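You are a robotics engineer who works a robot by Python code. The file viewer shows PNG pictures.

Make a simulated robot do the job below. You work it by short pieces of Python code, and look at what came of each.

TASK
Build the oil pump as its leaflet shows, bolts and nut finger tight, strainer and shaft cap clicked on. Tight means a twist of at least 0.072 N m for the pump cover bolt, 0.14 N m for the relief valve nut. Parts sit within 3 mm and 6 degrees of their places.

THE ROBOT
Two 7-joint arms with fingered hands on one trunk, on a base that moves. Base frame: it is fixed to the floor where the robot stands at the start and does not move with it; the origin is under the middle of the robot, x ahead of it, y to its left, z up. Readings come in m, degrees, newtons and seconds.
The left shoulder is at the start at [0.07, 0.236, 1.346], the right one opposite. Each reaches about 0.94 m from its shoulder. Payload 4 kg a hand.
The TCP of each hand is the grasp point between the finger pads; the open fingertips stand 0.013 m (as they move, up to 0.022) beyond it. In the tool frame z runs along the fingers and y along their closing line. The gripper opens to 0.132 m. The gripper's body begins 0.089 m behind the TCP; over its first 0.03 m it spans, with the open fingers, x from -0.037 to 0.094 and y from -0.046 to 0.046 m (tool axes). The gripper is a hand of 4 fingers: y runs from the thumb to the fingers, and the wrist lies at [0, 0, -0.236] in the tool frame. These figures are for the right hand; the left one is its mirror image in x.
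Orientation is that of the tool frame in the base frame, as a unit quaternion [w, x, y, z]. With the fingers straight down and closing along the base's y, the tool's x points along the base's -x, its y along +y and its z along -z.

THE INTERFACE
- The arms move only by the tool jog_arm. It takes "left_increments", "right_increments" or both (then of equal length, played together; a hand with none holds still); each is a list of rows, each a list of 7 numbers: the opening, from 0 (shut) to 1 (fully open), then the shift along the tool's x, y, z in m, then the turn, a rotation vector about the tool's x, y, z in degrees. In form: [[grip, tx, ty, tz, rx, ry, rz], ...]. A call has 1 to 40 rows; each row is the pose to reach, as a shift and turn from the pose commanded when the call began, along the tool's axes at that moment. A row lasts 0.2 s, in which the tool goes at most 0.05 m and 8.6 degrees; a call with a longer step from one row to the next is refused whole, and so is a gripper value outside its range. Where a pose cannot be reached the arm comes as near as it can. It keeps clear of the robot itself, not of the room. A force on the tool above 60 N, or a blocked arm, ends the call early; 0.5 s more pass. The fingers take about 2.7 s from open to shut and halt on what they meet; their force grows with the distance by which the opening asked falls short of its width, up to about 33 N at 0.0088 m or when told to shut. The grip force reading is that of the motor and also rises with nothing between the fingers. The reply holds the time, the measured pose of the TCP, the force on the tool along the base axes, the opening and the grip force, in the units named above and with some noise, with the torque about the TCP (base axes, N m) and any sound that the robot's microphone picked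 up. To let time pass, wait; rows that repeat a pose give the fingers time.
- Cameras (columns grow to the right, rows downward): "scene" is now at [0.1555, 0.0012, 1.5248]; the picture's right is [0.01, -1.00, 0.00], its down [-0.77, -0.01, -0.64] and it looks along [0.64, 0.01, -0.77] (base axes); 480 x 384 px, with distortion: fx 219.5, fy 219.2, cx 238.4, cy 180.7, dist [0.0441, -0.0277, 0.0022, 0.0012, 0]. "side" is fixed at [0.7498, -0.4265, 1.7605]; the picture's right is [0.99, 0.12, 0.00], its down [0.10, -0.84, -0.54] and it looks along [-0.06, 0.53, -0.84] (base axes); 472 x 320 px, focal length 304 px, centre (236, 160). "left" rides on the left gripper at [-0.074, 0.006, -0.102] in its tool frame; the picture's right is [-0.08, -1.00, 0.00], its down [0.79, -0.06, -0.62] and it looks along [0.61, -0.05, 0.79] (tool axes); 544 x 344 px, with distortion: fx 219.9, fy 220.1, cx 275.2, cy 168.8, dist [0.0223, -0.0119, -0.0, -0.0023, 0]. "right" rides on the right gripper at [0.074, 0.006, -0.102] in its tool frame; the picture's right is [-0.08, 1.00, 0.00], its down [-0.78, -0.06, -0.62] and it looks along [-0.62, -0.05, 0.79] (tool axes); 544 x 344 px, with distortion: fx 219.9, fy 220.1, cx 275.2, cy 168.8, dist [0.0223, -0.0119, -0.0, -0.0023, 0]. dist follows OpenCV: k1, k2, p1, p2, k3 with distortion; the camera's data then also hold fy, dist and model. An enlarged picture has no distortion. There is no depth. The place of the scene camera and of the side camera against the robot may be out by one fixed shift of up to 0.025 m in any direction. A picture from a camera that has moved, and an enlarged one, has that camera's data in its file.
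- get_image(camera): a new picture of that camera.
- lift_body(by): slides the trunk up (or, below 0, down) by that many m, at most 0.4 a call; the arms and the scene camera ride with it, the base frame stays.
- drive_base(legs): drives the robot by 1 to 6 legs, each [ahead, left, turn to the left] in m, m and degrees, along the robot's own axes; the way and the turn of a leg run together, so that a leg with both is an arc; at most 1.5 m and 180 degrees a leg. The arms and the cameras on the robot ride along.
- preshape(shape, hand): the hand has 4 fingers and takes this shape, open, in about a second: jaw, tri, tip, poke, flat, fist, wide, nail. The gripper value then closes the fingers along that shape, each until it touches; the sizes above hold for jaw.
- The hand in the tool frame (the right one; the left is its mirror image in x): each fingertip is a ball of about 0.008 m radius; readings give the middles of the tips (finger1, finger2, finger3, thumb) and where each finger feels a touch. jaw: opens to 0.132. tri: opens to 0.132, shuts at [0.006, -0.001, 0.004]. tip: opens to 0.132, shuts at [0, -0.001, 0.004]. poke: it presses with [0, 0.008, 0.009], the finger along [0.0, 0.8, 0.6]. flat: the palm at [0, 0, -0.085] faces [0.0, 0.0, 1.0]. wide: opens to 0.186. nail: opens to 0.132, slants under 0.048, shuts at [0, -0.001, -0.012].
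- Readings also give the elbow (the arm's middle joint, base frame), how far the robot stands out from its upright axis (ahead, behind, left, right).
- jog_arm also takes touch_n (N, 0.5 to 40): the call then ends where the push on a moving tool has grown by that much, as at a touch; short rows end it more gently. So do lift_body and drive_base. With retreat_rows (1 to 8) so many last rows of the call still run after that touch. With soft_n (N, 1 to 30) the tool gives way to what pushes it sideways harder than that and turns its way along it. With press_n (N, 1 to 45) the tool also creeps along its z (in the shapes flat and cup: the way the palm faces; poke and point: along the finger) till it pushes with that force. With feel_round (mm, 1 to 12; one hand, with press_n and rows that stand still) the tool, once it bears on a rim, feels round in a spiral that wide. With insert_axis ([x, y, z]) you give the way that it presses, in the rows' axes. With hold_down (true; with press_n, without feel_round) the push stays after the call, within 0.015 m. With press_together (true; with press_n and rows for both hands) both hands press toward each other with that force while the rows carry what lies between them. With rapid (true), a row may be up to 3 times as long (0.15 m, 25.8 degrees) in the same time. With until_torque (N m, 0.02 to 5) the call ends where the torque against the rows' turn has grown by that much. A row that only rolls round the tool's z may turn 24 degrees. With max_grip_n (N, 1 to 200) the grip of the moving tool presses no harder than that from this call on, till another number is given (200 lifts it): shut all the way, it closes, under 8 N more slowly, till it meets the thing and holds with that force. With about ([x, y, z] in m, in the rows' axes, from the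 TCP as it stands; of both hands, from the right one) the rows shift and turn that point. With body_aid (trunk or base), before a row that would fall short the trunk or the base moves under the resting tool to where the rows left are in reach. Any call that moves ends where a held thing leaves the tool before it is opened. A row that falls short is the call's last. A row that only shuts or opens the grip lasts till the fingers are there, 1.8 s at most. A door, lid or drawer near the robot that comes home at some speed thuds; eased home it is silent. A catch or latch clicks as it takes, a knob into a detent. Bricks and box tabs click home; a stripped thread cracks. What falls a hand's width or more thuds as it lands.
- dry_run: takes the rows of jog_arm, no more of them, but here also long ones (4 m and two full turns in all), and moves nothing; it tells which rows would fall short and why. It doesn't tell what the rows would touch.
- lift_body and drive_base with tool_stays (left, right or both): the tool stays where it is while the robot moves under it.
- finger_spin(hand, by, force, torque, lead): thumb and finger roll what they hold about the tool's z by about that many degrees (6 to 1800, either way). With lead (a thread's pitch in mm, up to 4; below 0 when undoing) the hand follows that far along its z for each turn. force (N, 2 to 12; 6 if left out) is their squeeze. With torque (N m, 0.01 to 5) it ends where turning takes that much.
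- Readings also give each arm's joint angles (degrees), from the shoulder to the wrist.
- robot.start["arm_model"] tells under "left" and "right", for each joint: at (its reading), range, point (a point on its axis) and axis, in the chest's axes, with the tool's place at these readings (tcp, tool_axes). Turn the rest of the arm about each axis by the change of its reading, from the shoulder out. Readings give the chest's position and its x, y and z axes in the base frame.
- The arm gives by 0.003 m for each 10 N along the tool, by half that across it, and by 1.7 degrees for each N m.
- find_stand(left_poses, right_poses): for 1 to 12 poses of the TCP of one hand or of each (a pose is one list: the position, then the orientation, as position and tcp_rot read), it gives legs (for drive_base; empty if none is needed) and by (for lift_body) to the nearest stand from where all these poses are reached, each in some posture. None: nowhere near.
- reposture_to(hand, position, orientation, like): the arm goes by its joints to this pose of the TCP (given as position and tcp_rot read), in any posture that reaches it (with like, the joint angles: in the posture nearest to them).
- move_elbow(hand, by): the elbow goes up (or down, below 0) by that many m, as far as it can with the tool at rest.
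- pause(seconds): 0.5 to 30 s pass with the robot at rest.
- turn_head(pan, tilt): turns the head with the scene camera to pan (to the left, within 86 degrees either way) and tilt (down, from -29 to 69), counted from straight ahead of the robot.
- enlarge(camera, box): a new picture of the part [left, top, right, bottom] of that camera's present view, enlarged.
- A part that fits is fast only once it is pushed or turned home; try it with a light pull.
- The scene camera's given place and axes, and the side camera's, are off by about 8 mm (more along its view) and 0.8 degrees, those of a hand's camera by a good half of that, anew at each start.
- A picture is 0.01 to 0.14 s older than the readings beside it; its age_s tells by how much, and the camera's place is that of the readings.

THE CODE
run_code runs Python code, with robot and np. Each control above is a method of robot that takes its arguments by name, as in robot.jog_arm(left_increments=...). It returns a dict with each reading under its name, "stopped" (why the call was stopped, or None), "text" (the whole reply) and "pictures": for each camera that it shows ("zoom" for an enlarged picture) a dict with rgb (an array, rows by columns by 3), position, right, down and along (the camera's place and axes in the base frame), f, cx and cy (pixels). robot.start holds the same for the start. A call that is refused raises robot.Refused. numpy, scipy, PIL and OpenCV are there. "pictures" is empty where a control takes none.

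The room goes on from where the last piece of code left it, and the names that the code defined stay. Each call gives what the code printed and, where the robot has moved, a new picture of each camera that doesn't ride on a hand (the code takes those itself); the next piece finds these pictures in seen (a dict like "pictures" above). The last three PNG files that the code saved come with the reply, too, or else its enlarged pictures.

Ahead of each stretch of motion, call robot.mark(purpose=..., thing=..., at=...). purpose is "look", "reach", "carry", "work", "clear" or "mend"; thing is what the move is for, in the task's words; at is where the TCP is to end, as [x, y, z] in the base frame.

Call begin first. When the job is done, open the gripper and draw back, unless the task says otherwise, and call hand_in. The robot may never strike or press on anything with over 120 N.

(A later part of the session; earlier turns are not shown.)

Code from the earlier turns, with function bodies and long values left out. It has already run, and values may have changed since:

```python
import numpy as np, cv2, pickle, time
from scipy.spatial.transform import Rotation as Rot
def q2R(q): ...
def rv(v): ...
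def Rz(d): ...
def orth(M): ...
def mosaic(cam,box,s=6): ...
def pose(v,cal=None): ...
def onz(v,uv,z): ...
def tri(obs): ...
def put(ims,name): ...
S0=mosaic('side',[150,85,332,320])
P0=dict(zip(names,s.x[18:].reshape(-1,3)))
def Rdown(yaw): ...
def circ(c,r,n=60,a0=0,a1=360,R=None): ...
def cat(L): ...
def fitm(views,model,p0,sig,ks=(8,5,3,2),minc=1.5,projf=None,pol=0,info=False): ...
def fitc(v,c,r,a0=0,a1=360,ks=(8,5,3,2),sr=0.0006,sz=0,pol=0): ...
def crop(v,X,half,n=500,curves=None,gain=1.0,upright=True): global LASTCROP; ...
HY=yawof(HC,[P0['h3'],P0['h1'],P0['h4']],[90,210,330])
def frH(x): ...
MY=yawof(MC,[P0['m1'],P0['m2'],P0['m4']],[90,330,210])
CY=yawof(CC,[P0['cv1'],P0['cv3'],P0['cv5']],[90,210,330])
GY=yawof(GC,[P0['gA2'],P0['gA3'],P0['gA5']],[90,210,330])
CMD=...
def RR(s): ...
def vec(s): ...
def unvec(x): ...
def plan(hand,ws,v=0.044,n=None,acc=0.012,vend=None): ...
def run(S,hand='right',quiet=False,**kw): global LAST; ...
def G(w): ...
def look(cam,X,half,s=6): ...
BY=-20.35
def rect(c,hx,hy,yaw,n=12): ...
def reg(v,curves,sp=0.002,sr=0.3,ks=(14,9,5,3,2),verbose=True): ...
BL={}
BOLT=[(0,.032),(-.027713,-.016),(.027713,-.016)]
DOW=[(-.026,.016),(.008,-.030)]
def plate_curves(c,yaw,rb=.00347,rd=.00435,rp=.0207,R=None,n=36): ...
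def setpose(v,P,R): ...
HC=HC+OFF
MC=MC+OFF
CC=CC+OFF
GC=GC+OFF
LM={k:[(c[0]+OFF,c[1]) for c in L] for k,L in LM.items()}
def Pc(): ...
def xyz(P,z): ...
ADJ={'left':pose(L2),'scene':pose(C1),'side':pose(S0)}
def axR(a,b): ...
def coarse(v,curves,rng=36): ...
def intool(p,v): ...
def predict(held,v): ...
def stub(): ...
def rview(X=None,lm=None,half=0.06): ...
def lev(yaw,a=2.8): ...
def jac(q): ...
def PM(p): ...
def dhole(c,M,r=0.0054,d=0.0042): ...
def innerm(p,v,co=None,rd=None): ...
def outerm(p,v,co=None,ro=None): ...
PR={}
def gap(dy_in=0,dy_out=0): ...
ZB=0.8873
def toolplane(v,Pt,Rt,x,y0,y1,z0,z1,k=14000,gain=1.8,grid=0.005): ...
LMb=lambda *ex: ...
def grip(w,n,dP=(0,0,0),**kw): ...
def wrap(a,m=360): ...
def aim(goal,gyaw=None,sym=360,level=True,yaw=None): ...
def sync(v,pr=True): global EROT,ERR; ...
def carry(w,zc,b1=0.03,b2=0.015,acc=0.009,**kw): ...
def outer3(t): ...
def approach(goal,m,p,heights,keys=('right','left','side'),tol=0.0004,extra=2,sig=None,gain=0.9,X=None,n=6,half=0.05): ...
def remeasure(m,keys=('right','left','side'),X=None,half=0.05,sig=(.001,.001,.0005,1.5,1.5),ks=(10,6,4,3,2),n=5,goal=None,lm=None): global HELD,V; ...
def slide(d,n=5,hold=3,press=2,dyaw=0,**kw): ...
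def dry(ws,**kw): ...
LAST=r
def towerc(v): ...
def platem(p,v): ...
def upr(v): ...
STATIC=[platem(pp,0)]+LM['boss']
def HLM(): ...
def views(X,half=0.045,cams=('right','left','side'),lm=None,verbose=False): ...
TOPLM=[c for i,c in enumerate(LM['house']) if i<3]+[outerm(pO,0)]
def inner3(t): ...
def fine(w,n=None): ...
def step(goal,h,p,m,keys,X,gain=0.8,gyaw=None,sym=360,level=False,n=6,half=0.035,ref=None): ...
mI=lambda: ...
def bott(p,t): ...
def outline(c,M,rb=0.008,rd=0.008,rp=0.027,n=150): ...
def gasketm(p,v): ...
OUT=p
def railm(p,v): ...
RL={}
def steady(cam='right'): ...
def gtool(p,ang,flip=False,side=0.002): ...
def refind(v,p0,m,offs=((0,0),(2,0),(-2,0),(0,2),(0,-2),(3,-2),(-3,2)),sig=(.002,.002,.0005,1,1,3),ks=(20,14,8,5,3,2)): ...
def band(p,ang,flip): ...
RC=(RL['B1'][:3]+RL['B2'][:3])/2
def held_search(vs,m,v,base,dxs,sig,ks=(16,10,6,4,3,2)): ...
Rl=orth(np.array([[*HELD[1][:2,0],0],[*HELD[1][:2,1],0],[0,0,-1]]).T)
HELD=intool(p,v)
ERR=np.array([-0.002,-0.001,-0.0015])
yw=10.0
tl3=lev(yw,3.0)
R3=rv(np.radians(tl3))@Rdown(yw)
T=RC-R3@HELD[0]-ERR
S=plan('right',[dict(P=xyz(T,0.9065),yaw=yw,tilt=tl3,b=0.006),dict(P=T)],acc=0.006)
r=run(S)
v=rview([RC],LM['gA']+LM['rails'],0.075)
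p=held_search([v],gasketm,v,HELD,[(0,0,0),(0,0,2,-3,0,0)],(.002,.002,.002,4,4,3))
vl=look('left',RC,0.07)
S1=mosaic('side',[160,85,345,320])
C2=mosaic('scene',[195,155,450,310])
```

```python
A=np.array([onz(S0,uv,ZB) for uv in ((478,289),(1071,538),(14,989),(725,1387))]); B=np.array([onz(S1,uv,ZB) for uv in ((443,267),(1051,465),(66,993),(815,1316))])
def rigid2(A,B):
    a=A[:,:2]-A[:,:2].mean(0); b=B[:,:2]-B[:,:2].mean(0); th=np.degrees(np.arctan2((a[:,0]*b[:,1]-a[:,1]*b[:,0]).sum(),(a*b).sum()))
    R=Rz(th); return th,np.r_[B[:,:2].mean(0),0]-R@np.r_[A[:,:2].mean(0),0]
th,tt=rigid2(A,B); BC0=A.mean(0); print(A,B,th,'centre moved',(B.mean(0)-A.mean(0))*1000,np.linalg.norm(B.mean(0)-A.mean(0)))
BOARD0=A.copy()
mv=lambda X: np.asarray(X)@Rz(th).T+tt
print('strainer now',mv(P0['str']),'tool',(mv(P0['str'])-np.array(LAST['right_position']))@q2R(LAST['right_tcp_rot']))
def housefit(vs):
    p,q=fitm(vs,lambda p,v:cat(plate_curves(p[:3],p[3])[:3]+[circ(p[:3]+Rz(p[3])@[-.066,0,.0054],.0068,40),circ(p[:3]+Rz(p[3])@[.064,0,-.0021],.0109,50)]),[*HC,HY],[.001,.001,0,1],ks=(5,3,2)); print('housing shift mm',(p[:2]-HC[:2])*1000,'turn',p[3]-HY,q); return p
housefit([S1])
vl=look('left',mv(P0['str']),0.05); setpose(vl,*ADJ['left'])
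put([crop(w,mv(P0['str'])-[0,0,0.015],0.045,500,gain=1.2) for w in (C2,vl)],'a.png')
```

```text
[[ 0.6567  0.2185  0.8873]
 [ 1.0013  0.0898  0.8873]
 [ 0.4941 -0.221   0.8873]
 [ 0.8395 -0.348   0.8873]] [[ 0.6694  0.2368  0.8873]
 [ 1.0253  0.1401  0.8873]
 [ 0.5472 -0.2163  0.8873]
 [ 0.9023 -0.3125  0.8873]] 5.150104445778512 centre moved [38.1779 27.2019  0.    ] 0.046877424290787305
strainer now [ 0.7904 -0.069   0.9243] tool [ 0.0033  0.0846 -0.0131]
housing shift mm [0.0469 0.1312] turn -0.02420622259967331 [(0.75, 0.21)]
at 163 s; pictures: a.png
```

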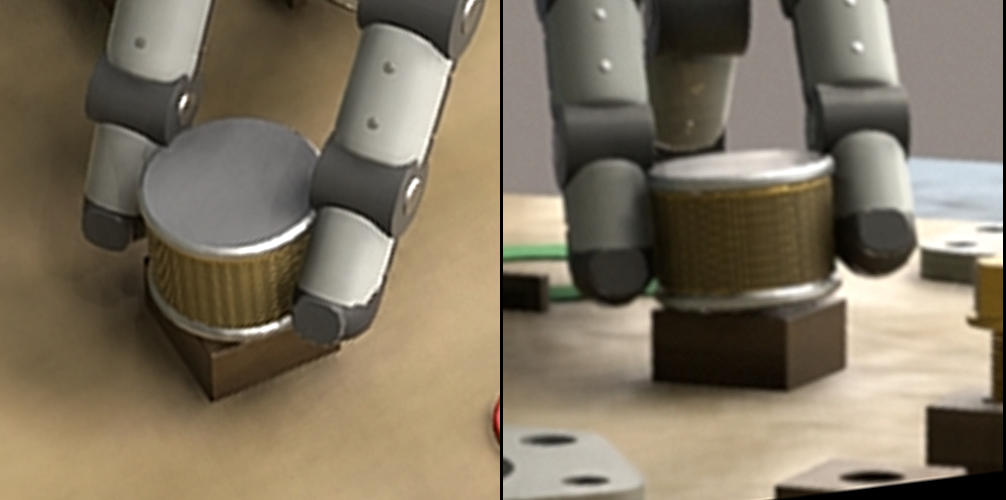

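```python
CMD['right']=dict(P=np.array(LAST['right_position'])+[0.0015,0.0,0.0],yaw=21.6,tilt=np.array([3.1,0.8,0.]),g=0.)
R_=q2R(LAST['right_tcp_rot']); CMD['right']['tilt']=np.degrees(Rot.from_matrix(R_@Rdown(21.6).T).as_rotvec()); print(CMD['right'])
d=np.r_[(P0['str']-mv(P0['str']))[:2],0]; d*=1+0.004/np.linalg.norm(d)
robot.mark(purpose='mend',thing='parts board',at=list(Pc()+d))
S=plan('right',[dict(P=Pc()+d)],v=0.004,acc=0.0015); r=run(S,touch_n=14); steady()
S1=mosaic('side',[150,110,335,320]); put(cv2.resize(S1['rgb'],None,fx=0.8,fy=0.8,interpolation=cv2.INTER_AREA),'a.png')
vc=look('scene',P0['str'],0.05); setpose(vc,*ADJ['scene']); vl=look('left',P0['str'],0.05); setpose(vl,*ADJ['left'])
put([crop(w,P0['str']-[0,0,0.015],0.05,400,gain=1.2) for w in (vc,vl)],'b.png')
```

```text
{'P': array([ 0.8258, -0.1456,  0.9065]), 'yaw': 21.6, 'tilt': array([ 3.1091,  0.8264, -0.0368]), 'g': 0.0}
t166.9 right pos [ 0.7824 -0.1751  0.9083] d [0.9 0.2 1.8] yaw 20.6 tilt [3.2 0.7] F [4.4, 2.6, 0.4] T [0.06, 0.05, -0.42] w 0.0 gf 4.7 q [  93   60 -114   78  -68    9   -1]  
   | right_touch: [[0.0163, 0.088, -0.0097], -, [-0.0184, 0.092, 0.0024], -]
   | right joints allow a turn about the tool's z of: [180.0, -180.0]
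at 167 s; pictures: scene, side, a.png, b.png
```

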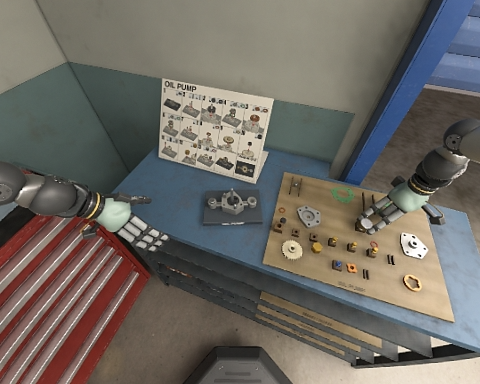

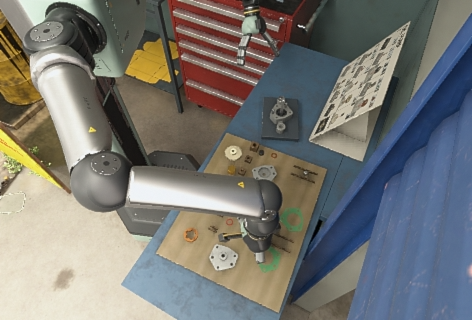

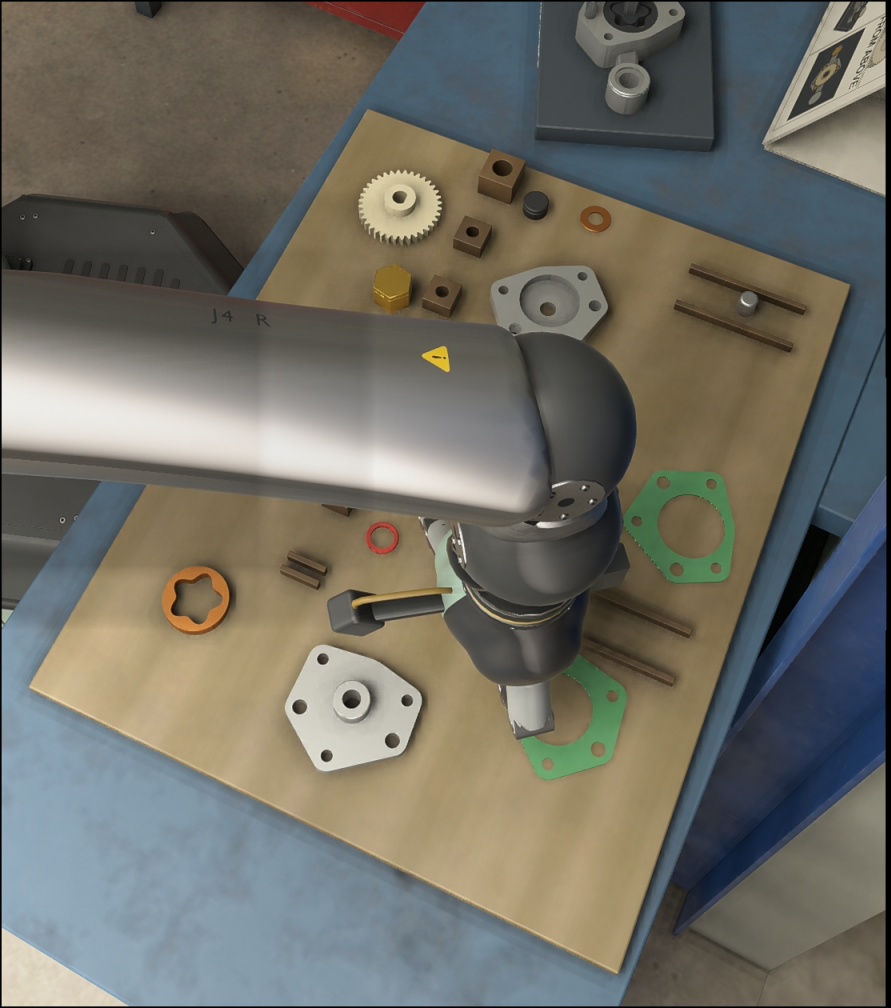

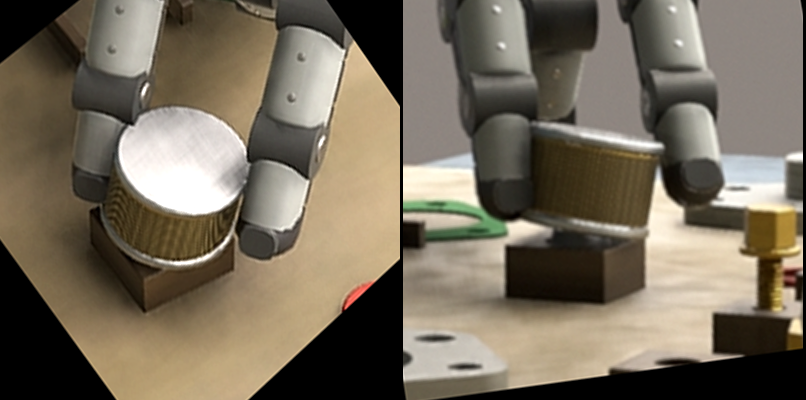

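```python
R_=RR(CMD['right']); P1=Pc()+[0.003,0.0019,-0.0005]; P2=P1-R_[:,1]*0.02; P2[2]=P1[2]
S=plan('right',[dict(P=P1,b=0.001),dict(P=P2,b=0.004),dict(P=P2+[0,0,0.04],g=G(0.024))],v=0.006,acc=0.0015); r=run(S,touch_n=10); print(np.array(r['right_fingertips'])*1000); steady()
S1=mosaic('side',[150,110,335,320]); put(cv2.resize(S1['rgb'],None,fx=0.8,fy=0.8,interpolation=cv2.INTER_AREA),'a.png')
C2=mosaic('scene',[195,155,470,325]); setpose(C2,*ADJ['scene']); put(cv2.resize(C2['rgb'],None,fx=0.8,fy=0.8,interpolation=cv2.INTER_AREA),'b.png')
```

```text
t171.0 right pos [ 0.7897 -0.1954  0.9459] d [-2.1 -3.4 -0.1] yaw 21.3 tilt [3.  0.9] F [0.6, 0.1, 0.1] T [0.0, 0.02, 0.0] w 0.023 gf 0.0 q [  96   60 -113   75  -74   11   -6]  
   | right joints allow a turn about the tool's z of: [180.0, -170.0]
[[ 23.4 102.  -12.1]
 [  0.4  20.5 -11.1]
 [-23.2 103.1 -12.4]
 [  0.4 -21.8 -13.2]]
at 171 s; pictures: scene, side, a.png, b.png
```

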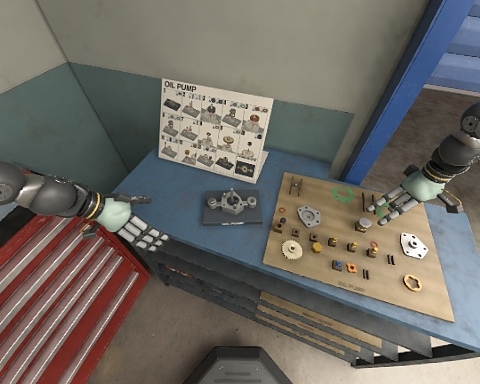

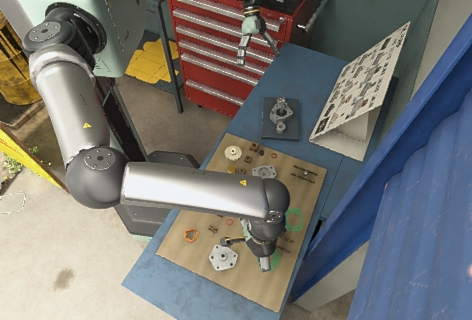

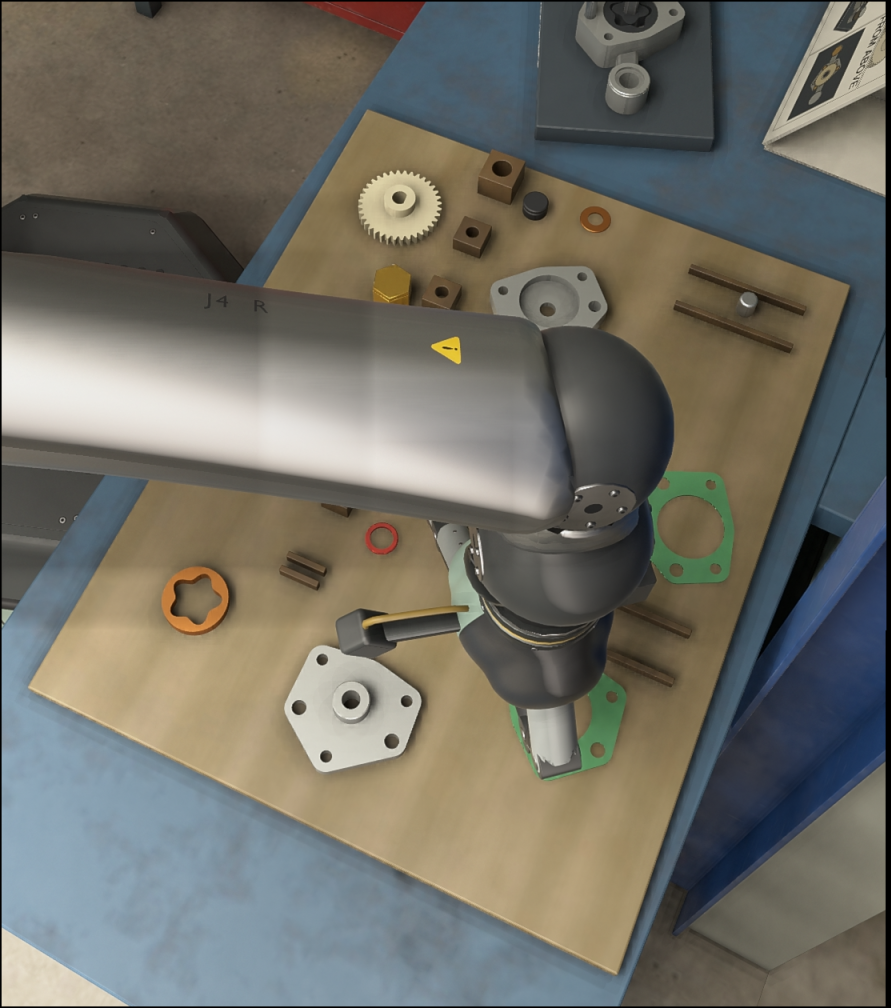

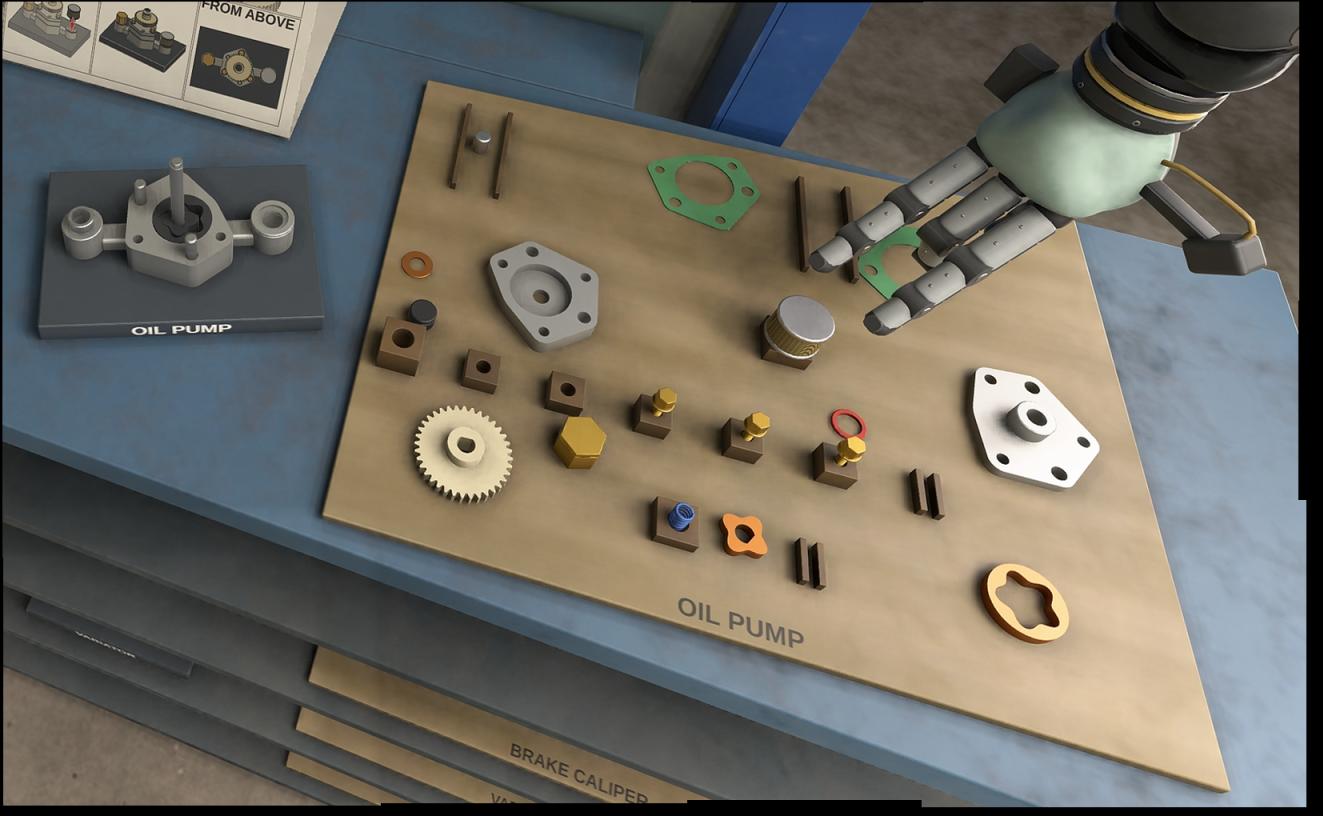

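```python
B=np.array([onz(S1,np.array(uv)/0.8,ZB) for uv in ((367,110),(849,286),(29,688),(618,972))]); th,tt=rigid2(BOARD0,B); print(th,(B.mean(0)-BOARD0.mean(0))*1000)
LM.pop('gB'); base=cat(LM['mid']+LM['cover']+LM['gear']+LM['oout']+LM['gA']+LM['oin'])
def bm(p,v): return base[0]@Rz(p[2]).T+[p[0],p[1],0],base[1]@Rz(p[2]).T
c0=BOARD0.mean(0)*[1,1,0]
def bm2(p,v): return (base[0]-c0)@Rz(p[2]).T+c0+[p[0],p[1],0],base[1]@Rz(p[2]).T
p,q=fitm([S1,C2],bm2,[*(B.mean(0)-BOARD0.mean(0))[:2],th],[.002,.002,.5],ks=(6,4,3,2)); print(p,q)
def moveboard(p):
    global BY,MC,CC,GC,MY,CY,GY
    R=Rz(p[2]); f=lambda X:(np.asarray(X)-c0)@R.T+c0+[p[0],p[1],0]
    for n in P0:
        if not n.startswith('h'): P0[n]=f(P0[n])
    for D in (BL,RL):
        for n in D: D[n][:3]=f(D[n][:3])
    for n in PR: PR[n][:3]=f(PR[n][:3]); PR[n][5]+=p[2]
    for k in LM:
        if k not in ('house','boss'): LM[k]=[(f(c[0]),c[1]@R.T) for c in LM[k]]
    MC,CC,GC=f(MC),f(CC),f(GC); MY+=p[2]; CY+=p[2]; GY+=p[2]; BY+=p[2]
moveboard(p)
def platem6(rp=.0207): return lambda p,v: cat(plate_curves(p[:3],p[5],rp=rp,R=axR(p[3],p[4]),n=24)+[outline(p[:3],PM(p),*OUT)])
midm=platem6(); coverm=lambda p,v: cat([platem6(None)(p,v),circ(p[:3]+PM(p)[:,2]*0.012,.0055,30,R=PM(p)),circ(p[:3]+PM(p)[:,2]*0.012,.0108,40,R=PM(p))])
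PR['mid']=np.r_[MC,0,0,MY]; PR['cover']=np.r_[CC,0,0,CY]
for n,m in (('mid',midm),('cover',coverm),('gA',gasketm),('oout',outerm),('oin',innerm)):
    p_,q=fitm([S1,C2],m,PR[n],[.001,.001,0,0,0,2],ks=(5,3,2)); print(n,np.round((p_-PR[n])[[0,1]]*1000,2),round(p_[5]-PR[n][5],2),q); PR[n]=p_; LM[n]=[m(p_,0)]
hs=[onz(S1,np.array(uv)/0.8,ZB+0.001) for uv in ((611,697),(597,750),(548,765))]; print(hs)
v=look('right',[[0.815,-0.22,ZB]],0.09); coarse(v,LM['cover']+LM['rails']+LM['gA']); reg(v,LM['cover']+LM['rails']+LM['gA']); sync(v)
# B2 small hole, D1 big hole, B1 small hole
Aq=np.array([[*BOLT[1],0],[*DOW[0],0],[*BOLT[0],0]]); t_,tt_=rigid2(Aq,np.array(hs))
PR['gB']=refind([v,S1,C2],[tt_[0],tt_[1],ZB+0.0011,0,0,t_],gasketm,offs=((0,0),),sig=(.002,.002,.0005,1,1,3),ks=(8,5,3,2))
put([crop(w,PR['gB'][:3],0.07,450,[gasketm(PR['gB'],0)]+LM['rails']) for w in (v,S1,C2)],'a.png')
```

```text
3.1593482029123243 [4.1369 5.296  0.    ]
[0.0057 0.0071 3.0156] [(0.47, 0.55), (0.61, 0.46)]
mid [0.32 0.79] -0.08 [(0.1, 1.57), (0.86, 0.21)]
cover [-0.11 -0.2 ] 0.08 [(0.67, 0.36), (0.63, 0.39)]
gA [0.15 0.23] 0.0 [(0.22, 1.09), (0.79, 0.22)]
oout [0.03 0.11] 0.12 [(0.76, 0.59), (0.89, 0.24)]
oin [-0.55  0.71] -0.07 [(0.04, 0.54), (0.89, 0.06)]
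[array([ 0.8478, -0.1925,  0.8883]), array([ 0.8414, -0.2236,  0.8883]), array([ 0.814 , -0.2354,  0.8883])]
reg right [-0.6  -0.2  -0.89] [ 0.08 -0.04  0.08] [(0.51, 0.18)] 228 sd [0.34 0.22 0.45] [0.08 0.13 0.02]
tool [ 0.7891 -0.1955  0.9451] ERR [-2.79 -3.53 -0.93] [ 0.11  0.11 -0.1 ]
found [  0.8186  -0.2035   0.8889  -0.011   -0.1061 171.2448] [(0.61, 0.15), (0.3, 0.6), (0.27, 0.59)]
at 171 s; pictures: a.png
```

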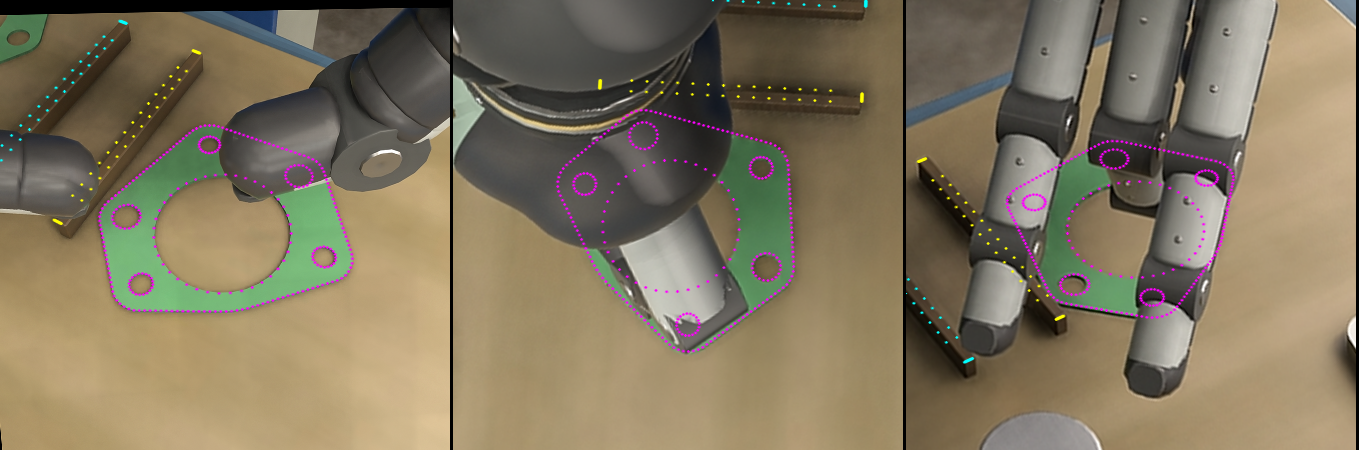

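```python
base=cat(LM['mid']+LM['cover']+LM['gear']+LM['oout']+LM['gA'])
p,q=fitm([S1],bm2,[0,0,0],[.002,.002,.5],ks=(5,3,2)); print(p,q); moveboard(p)
for n,m in (('mid',midm),('cover',coverm),('gA',gasketm),('oout',outerm)):
    p_,q=fitm([S1],m,PR[n],[.001,.001,0,0,0,2],ks=(5,3,2)); print(n,np.round((p_-PR[n])[[0,1]]*1000,2),round(p_[5]-PR[n][5],2),q); PR[n]=p_; LM[n]=[m(p_,0)]
pc_,q=fitc(S1,P0['gear'],.011,sr=0.0002); print((pc_[:3]-P0['gear'])*1000,q); P0['gear']=pc_[:3]; LM['gear']=[circ(P0['gear'],.011,80)]
reg(C2,LM['mid']+LM['cover']+LM['gear']+LM['oout']+LM['gA']+STATIC+TOPLM,0.002,0.2,(5,3,2)); ADJ['scene']=pose(C2)
p_,q=fitm([C2],innerm,PR['oin'],[.001,.001,0,0,0,2],ks=(5,3,2)); print((p_-PR['oin'])[:2]*1000,q); PR['oin']=p_; LM['oin']=[innerm(p_,0)]
for n in RL:
    p_,q=fitm([S1,C2],railm,RL[n],[.001,.001,0,0,0],ks=(5,3,2)); print(n,(p_-RL[n])[:2]*1000,q); RL[n]=p_
LM['rails']=[railm(RL[k],0) for k in ('B1','B2')]
for n in BL:
    p_,q=fitm([S1,C2],lambda p,v:rect(p[:3],p[3],p[3],BY),BL[n],[.0007,.0007,0,0],ks=(4,3,2)); print(n,np.round((p_-BL[n])[:2]*1000,2),q,end='; ')
reg(v,LM['cover']+LM['gA']); sync(v)
PR['gB']=refind([v,S1],PR['gB']*[1,1,0,0,0,1]+[0,0,ZB+0.0012,0,0,0],gasketm,offs=((0,0),),sig=(.002,.002,.0003,0,0,3),ks=(8,5,3,2)); LM['gB']=[gasketm(PR['gB'],0)]
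print(PR['gA'],BY)
put([crop(w,PR['gB'][:3],0.07,450,[gasketm(PR['gB'],0)]+LM['rails']) for w in (v,S1,C2)],'a.png')
```

```text
[-0.0002 -0.0005 -0.0505] [(0.58, 0.31)]
mid [-0.45 -0.91] 0.05 [(0.56, 0.23)]
cover [0.05 0.26] -0.03 [(0.8, 0.33)]
gA [-0.39 -0.14] 0.4 [(0.65, 0.14)]
oout [ 0.09 -0.05] -0.04 [(0.94, 0.08)]
[ 0.0557 -0.0502  0.    ] [(0.83, 0.08)]
reg scene [ 0.14 -0.03 -0.35] [-0.03 -0.05 -0.  ] [(0.8, 0.15)] 1666 sd [0.27 0.29 0.19] [0.02 0.02 0.01]
[-0.1399 -0.741 ] [(0.95, 0.06)]
A1 [-0.5685  1.6081] [(0.68, 0.29), (0.7, 0.14)]
A2 [-0.1699  1.9686] [(0.52, 0.37), (0.82, 0.36)]
B1 [-0.4645 -0.9194] [(0.43, 0.38), (0.71, 0.26)]
B2 [-0.6562 -0.8325] [(0.36, 0.66), (0.7, 0.19)]
d1 [-1.41 -1.1 ] [(0.77, 0.26), (0.69, 0.4)]; d2 [-1.21 -0.97] [(0.62, 0.47), (0.65, 0.2)]; b1 [-0.92 -0.45] [(0.08, 0.77), (0.58, 0.38)]; b2 [-0.8 -0.5] [(0.0, 9), (0.44, 0.29)]; b3 [-0.73 -0.69] [(0.17, 0.76), (0.52, 0.24)]; spring [-0.88 -0.87] [(0.04, 0.24), (0.56, 0.4)]; shaft [-1.49 -1.16] [(0.58, 0.14), (0.79, 0.37)]; reg right [-1.05 -0.44 -1.84] [ 0.13 -0.15 -0.04] [(0.78, 0.14)] 124 sd [0.32 0.41 0.39] [0.15 0.12 0.02]
tool [ 0.7889 -0.1958  0.9443] ERR [-2.97 -3.82 -1.72] [ 0.16 -0.   -0.21]
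found [  0.8184  -0.2038   0.8884   0.       0.     171.1603] [(0.61, 0.16), (0.43, 0.39)]
[  0.89    -0.0798   0.8884   0.       0.     -26.2852] -17.384831976311144
at 171 s; pictures: a.png
```

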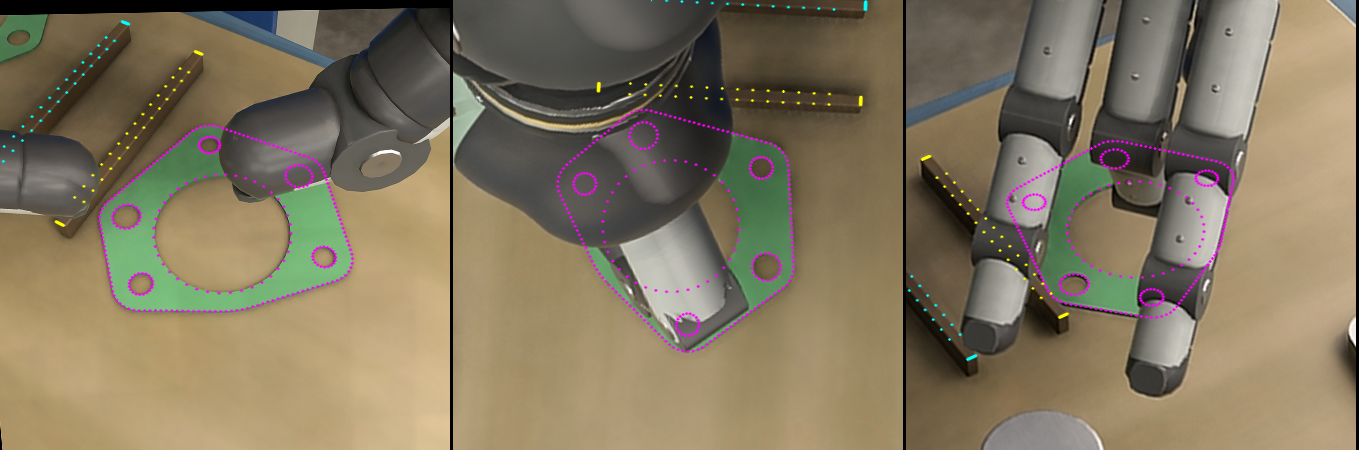

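```python
base=cat([rect(p[:3],p[3],p[3],BY) for n,p in BL.items()])
p,q=fitm([S1,C2],bm2,[-0.001,-0.0008,0],[.002,.002,.5],ks=(4,3,2)); print(p,q)
f_=lambda X:(np.asarray(X)-c0)@Rz(p[2]).T+c0+[p[0],p[1],0]
for n in BL: BL[n][:3]=f_(BL[n][:3])
for n in ('b1','b2','b3','spring','str'): P0[n]=f_(P0[n])
BY+=p[2]; LM['blocks']=[rect(p_[:3],p_[3],p_[3],BY,8) for p_ in BL.values()]
lib = r'''
from scipy.spatial import cKDTree
def prism(poly,z0,z1,st=0.0015):
    poly=np.asarray(poly)[:,:2]; lo=poly.min(0); hi=poly.max(0)
    g=np.stack(np.meshgrid(np.arange(lo[0],hi[0],st),np.arange(lo[1],hi[1],st)),-1).reshape(-1,2)
    c=(poly*1e4).astype(np.float32).reshape(-1,1,2); ins=np.array([cv2.pointPolygonTest(c,(float(x*1e4),float(y*1e4)),False)>=0 for x,y in g])
    e=np.vstack([np.linspace(a,b,max(2,int(np.linalg.norm(b-a)/st)+1)) for a,b in zip(poly,np.roll(poly,-1,0))])
    return np.vstack([np.c_[g[ins],np.full(ins.sum(),z1)]]+[np.c_[e,np.full(len(e),z)] for z in np.linspace(z0,z1,max(2,int((z1-z0)/st)+1))])
def ocyl(c,r,z0,z1): return prism(circ([c[0],c[1],0],r,24)[0],z0,z1)
def obox(c,hx,hy,yaw,z0,z1,st=0.0015): return prism([np.r_[c[:2],0]+Rz(yaw)@[a*hx,b*hy,0] for a,b in((1,1),(-1,1),(-1,-1),(1,-1))],z0,z1,st)
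OBS={}
def addo(n,pts): OBS[n]=cKDTree(pts)
def handsph(shape,w,creep=1.0):
    L=[]; s=np.clip((0.074-w)/0.026,0,1) if shape=='nail' else 0
    A=lambda a,b:(1-s)*np.array(a)+s*np.array(b)
    ft=np.array([w/2+.008,A(.0048,-.011)]); tt=np.array([-w/2-.0095,A(.0037,-.0128)])
    u=np.clip(w/0.13,0,1)*(1-s)
    fj=ft+A([.017-.012*u,-.017-.005*u],[.022,-.008]); fm=ft+A([.027-.03*u,-.046],[.038,-.035]); tj=tt+A([-.010+.009*u,-.022],[-.024,-.009]); tm=tt+A([-.024+.025*u,-.05],[-.038,-.038])
    def chain(nm,x,pts,rs):
        for (a,ra),(b,rb) in zip(zip(pts,rs),zip(pts[1:],rs[1:])):
            for t in np.linspace(0,1,5): q=a+(b-a)*t; L.append((nm,[x,q[0],q[1]],ra+(rb-ra)*t))
    chain('finger',0,[ft,fj,fm,np.array([.028,-.1])],[.0088,.0115,.012,.012]); chain('thumb',0,[tt,tj,tm,np.array([-.03,-.1])],[.0105,.0125,.013,.013])
    for x in (-.023,.023):
        for k in ([0,0.5,1.0] if creep>=1 else [0,creep]):
            tip=np.array([.102,-.0123])+k*np.array([-.024,.0168])+4*k*(1-k)*np.array([.002,.001])
            chain('idle',x,[tip,np.array([.088,-.032])+k*np.array([-.016,.013]),np.array([.066,-.058])+k*np.array([-.007,.005]),np.array([.028,-.1])],[.0092,.0115,.012,.012])
    for x in (-.02,.02,.074):
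        for y in ((-.026,0,.026) if x<.05 else (.006,)): L.append(('palm',[x,y,-.107],.021))
    L.append(('palm',[-.05,0,-.15],.025))
    return [l[0] for l in L],np.array([l[1] for l in L]),np.array([l[2] for l in L])
def clear(S,shape,skip=(),creep=1.0,w=None,held=None,lim=0.006,pr=True,err=None):
    S=[CMD['right']]+list(S) if pr else list(S); out={}; E=ERR if err is None else err
    for i in range(max(1,len(S)-1)):
        for t in ((0.25,0.5,0.75,1) if len(S)>1 else (0,)):
            s=unvec(vec(S[i])*(1-t)+vec(S[min(i+1,len(S)-1)])*t); nm,X,r=handsph(shape,max(s['g']*0.132,0) if w is None else w,creep)
            if held is not None: nm=nm+['held']*len(held); X=np.vstack([X,held]); r=np.r_[r,np.zeros(len(held))]
            X=s['P']+E+X@RR(s).T
            for n,T in OBS.items():
                if n in skip: continue
                d=T.query(X,distance_upper_bound=0.04)[0]-r
                for j in np.where(d<lim)[0]:
                    k=(n,nm[j])
                    if k not in out or d[j]<out[k][0]: out[k]=(d[j],i+t)
    if pr: print('clearance:',', '.join('%s/%s %.1f @%.1f'%(*k,d*1000,i) for k,(d,i) in sorted(out.items(),key=lambda x:x[1][0])) or 'all over %.0f mm'%(lim*1000),'| rows',len(S)-1)
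    return out
'''
open('lib20.py','w').write(lib); exec(lib)
for n,p_ in BL.items(): addo('blk_'+n,obox(p_,p_[3],p_[3],BY,ZB,p_[2]))
for n,p_ in RL.items(): addo('rail'+n,obox(p_,p_[3],p_[4],BY,ZB,ZB+0.008))
for n,r_,zt in (('b1',.0068,.9235),('b2',.0068,.9235),('b3',.0068,.9235),('spring',.0058,.9135),('str',.0172,.9245),('nut',.0148,.909),('cap',.0085,.899),('pist',.0062,.902),('wash',.011,.889),('oring',.0105,.8895)): addo(n,ocyl(P0[n],r_,ZB,zt))
addo('gear',np.vstack([ocyl(P0['gear'],.027,ZB,.8965),ocyl(P0['gear'],.011,ZB,.9045)]))
addo('oout',ocyl(PR['oout'],.0202,ZB,.895)); addo('oin',ocyl(PR['oin'],.0137,ZB,.895))
def oplate(p_,z0): return prism(outline(p_[:3],PM(p_),*OUT,n=40)[0],z0,p_[2])
addo('mid',oplate(PR['mid'],ZB)); addo('cover',np.vstack([oplate(PR['cover'],ZB),ocyl(PR['cover'],.011,ZB,.9065)]))
sr=[onz(C2,np.array(uv)/0.8,ZB+0.008) for uv in ((930,488),(813,557))]; print(sr)
for i,c_ in enumerate(sr): addo('srail%d'%i,obox(c_,.012,.007,BY,ZB,ZB+0.008))
addo('fixture',obox(frH([0,0,0]),.095,.064,HY,.88,.8985,0.003))
addo('house',np.vstack([oplate(np.r_[HC,0,0,HY],.8985),obox(frH([0,0,0]),.06,.008,HY,.8985,.912)]))
addo('tower',np.vstack([ocyl(frH([-.066,0,0]),.014,.8985,.9225),ocyl(frH([-.066,0,0]),.009,.92,.9305)])); addo('boss',ocyl(frH([.064,0,0]),.015,.8985,.923))
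addo('shaft',ocyl(HC,.005,.925,.987)); addo('dowels',np.vstack([ocyl(frH([*d,0]),.004,.925,.945) for d in DOW]))
uu=np.array([.936,-.353,0]); ww=np.array([.353,.936,0])
pb=tri([(S1,np.array((740,700))/0.8),(C2,np.array((760,140))/0.8)]); print(pb)
addo('wall',np.array([uu*0.945+ww*a+[0,0,z] for a in np.arange(0.0,0.32,0.006) for z in np.arange(.88,1.2,0.006)]))
addo('leaflet',np.array([uu*(0.803+k*0.0)+uu*k*0.42+ww*a+[0,0,.883+k*0.91] for a in np.arange(0.535,0.95,0.006) for k in np.arange(0,0.33,0.006)]))
for nm in ('gA','gB'):
  for ang in (90,121.6,148,177,210,248.6,285,305.4,330):
    for flip in (False,True):
        yw,tl_,Xn,wd=band(PR[nm],ang,flip); s=dict(P=xyz(Xn,ZB-0.0024),yaw=yw,tilt=np.zeros(3),g=G(wd+0.008))
        o=clear([s],'nail',creep=0.5,pr=False,err=np.zeros(3),lim=0.012); m=min([d for d,i in o.values()]+[0.012])
        if m>0.002: print(nm,ang,'thumb outside' if flip else 'finger outside','yaw %.0f'%yw,'band %.1f'%(wd*1000),'clear %.1f'%(m*1000),[k for k,(d,i) in o.items() if d==m])
RC=(RL['B1'][:3]+RL['B2'][:3])/2; RC[2]=ZB+0.008
for yw in range(-150,190,15):
    s=dict(P=xyz(RC,0.9008),yaw=yw,tilt=np.zeros(3),g=G(0.08)); o=clear([s],'tip',creep=0.5,pr=False,err=np.zeros(3),lim=0.012); m=min([d for d,i in o.values()]+[0.012]); print('regrasp',yw,'%.1f'%(m*1000),[k for k,(d,i) in o.items() if d==m],end='; ')
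stub()
```

```text
[-0.0011 -0.0012  0.1213] [(0.4, 0.34), (0.68, 0.29)]
[array([ 0.6585, -0.1409,  0.8953]), array([ 0.6184, -0.0568,  0.8953])]
(array([ 0.9438, -0.1645,  0.8546]), [0.01706715214397085, 0.01706715214397108])
gA 121.6 finger outside yaw 5 band 15.6 clear 5.2 [('railA1', 'idle')]
gA 177 finger outside yaw 61 band 16.2 clear 12.0 []
gB 90 finger outside yaw 171 band 19.0 clear 8.9 [('wall', 'palm')]
gB 148 thumb outside yaw 49 band 19.5 clear 5.6 [('railB2', 'idle')]
gB 330 thumb outside yaw -129 band 17.2 clear 12.0 []
regrasp -150 -4.5 [('wall', 'idle')]; regrasp -135 -9.0 [('wall', 'idle')]; regrasp -120 -8.7 [('wall', 'idle')]; regrasp -105 -8.6 [('wall', 'idle')]; regrasp -90 -9.4 [('wall', 'idle')]; regrasp -75 -6.0 [('wall', 'idle')]; regrasp -60 5.7 [('wall', 'idle')]; regrasp -45 12.0 []; regrasp -30 12.0 []; regrasp -15 12.0 []; regrasp 0 12.0 []; regrasp 15 12.0 []; regrasp 30 -0.3 [('str', 'idle')]; regrasp 45 -8.7 [('str', 'idle')]; regrasp 60 -7.5 [('str', 'idle')]; regrasp 75 -9.3 [('str', 'idle')]; regrasp 90 -4.2 [('railB1', 'thumb')]; regrasp 105 -1.5 [('railB1', 'thumb')]; regrasp 120 8.3 [('railB1', 'thumb')]; regrasp 135 11.1 [('wall', 'palm')]; regrasp 150 4.0 [('wall', 'palm')]; regrasp 165 1.8 [('wall', 'palm')]; regrasp 180 4.8 [('wall', 'palm')];
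at 171 s; pictures: a.png
```

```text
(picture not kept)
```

```python
for ang in list(np.arange(112,142,3))+list(np.arange(162,192,3)):
    yw,tl_,Xn,wd=band(PR['gB'],ang,True); s=dict(P=xyz(Xn,ZB-0.0024),yaw=yw,tilt=np.zeros(3),g=G(wd+0.008))
    res_=[]
    for cr in (0.5,1.0):
        o=clear([s],'nail',creep=cr,pr=False,err=np.zeros(3),lim=0.015); m=min([d for d,i in o.values()]+[0.015]); res_.append('%.1f %s'%(m*1000,[k for k,(d,i) in o.items() if d==m]))
    print(ang,'yaw %.0f band %.1f'%(yw,wd*1000),res_)
stub()
```

```text
112 yaw 13 band 16.2 ["-7.1 [('railB1', 'idle')]", "-7.1 [('railB1', 'idle')]"]
115 yaw 16 band 15.9 ["-7.2 [('railB1', 'idle')]", "-7.2 [('railB1', 'idle')]"]
118 yaw 19 band 15.7 ["-7.2 [('railB1', 'idle')]", "-7.2 [('railB1', 'idle')]"]
121 yaw 22 band 15.6 ["-4.8 [('railB1', 'idle')]", "-4.8 [('railB2', 'idle')]"]
124 yaw 25 band 15.6 ["-1.1 [('railB1', 'idle')]", "-5.4 [('railB2', 'idle')]"]
127 yaw 28 band 15.8 ["2.6 [('railB1', 'idle')]", "-6.1 [('railB2', 'idle')]"]
130 yaw 31 band 16.0 ["1.8 [('railB2', 'idle')]", "-6.8 [('railB2', 'idle')]"]
133 yaw 34 band 16.4 ["1.2 [('railB2', 'idle')]", "-7.6 [('railB2', 'idle')]"]
136 yaw 37 band 16.8 ["1.3 [('railB2', 'idle')]", "-8.8 [('railB2', 'idle')]"]
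139 yaw 40 band 17.4 ["1.9 [('railB2', 'idle')]", "-9.7 [('railB2', 'idle')]"]
162 yaw 63 band 17.5 ["6.2 [('cover', 'idle')]", "6.2 [('cover', 'idle')]"]
165 yaw 66 band 17.0 ["2.7 [('cover', 'idle')]", "2.7 [('cover', 'idle')]"]
168 yaw 69 band 16.7 ["-0.7 [('cover', 'idle')]", "-0.7 [('cover', 'idle')]"]
171 yaw 72 band 16.4 ["-3.3 [('cover', 'idle')]", "-3.3 [('cover', 'idle')]"]
174 yaw 75 band 16.3 ["-4.5 [('cover', 'idle')]", "-4.5 [('cover', 'idle')]"]
177 yaw 78 band 16.2 ["-5.3 [('cover', 'idle')]", "-5.3 [('cover', 'idle')]"]
180 yaw 81 band 16.3 ["-4.3 [('cover', 'idle')]", "-4.3 [('cover', 'idle')]"]
183 yaw 84 band 16.5 ["-3.0 [('cover', 'idle')]", "-3.0 [('cover', 'idle')]"]
186 yaw 87 band 16.7 ["-1.3 [('cover', 'idle')]", "-1.3 [('cover', 'idle')]"]
189 yaw 90 band 17.1 ["0.8 [('cover', 'idle')]", "0.8 [('cover', 'idle')]"]
at 171 s; pictures: a.png
```

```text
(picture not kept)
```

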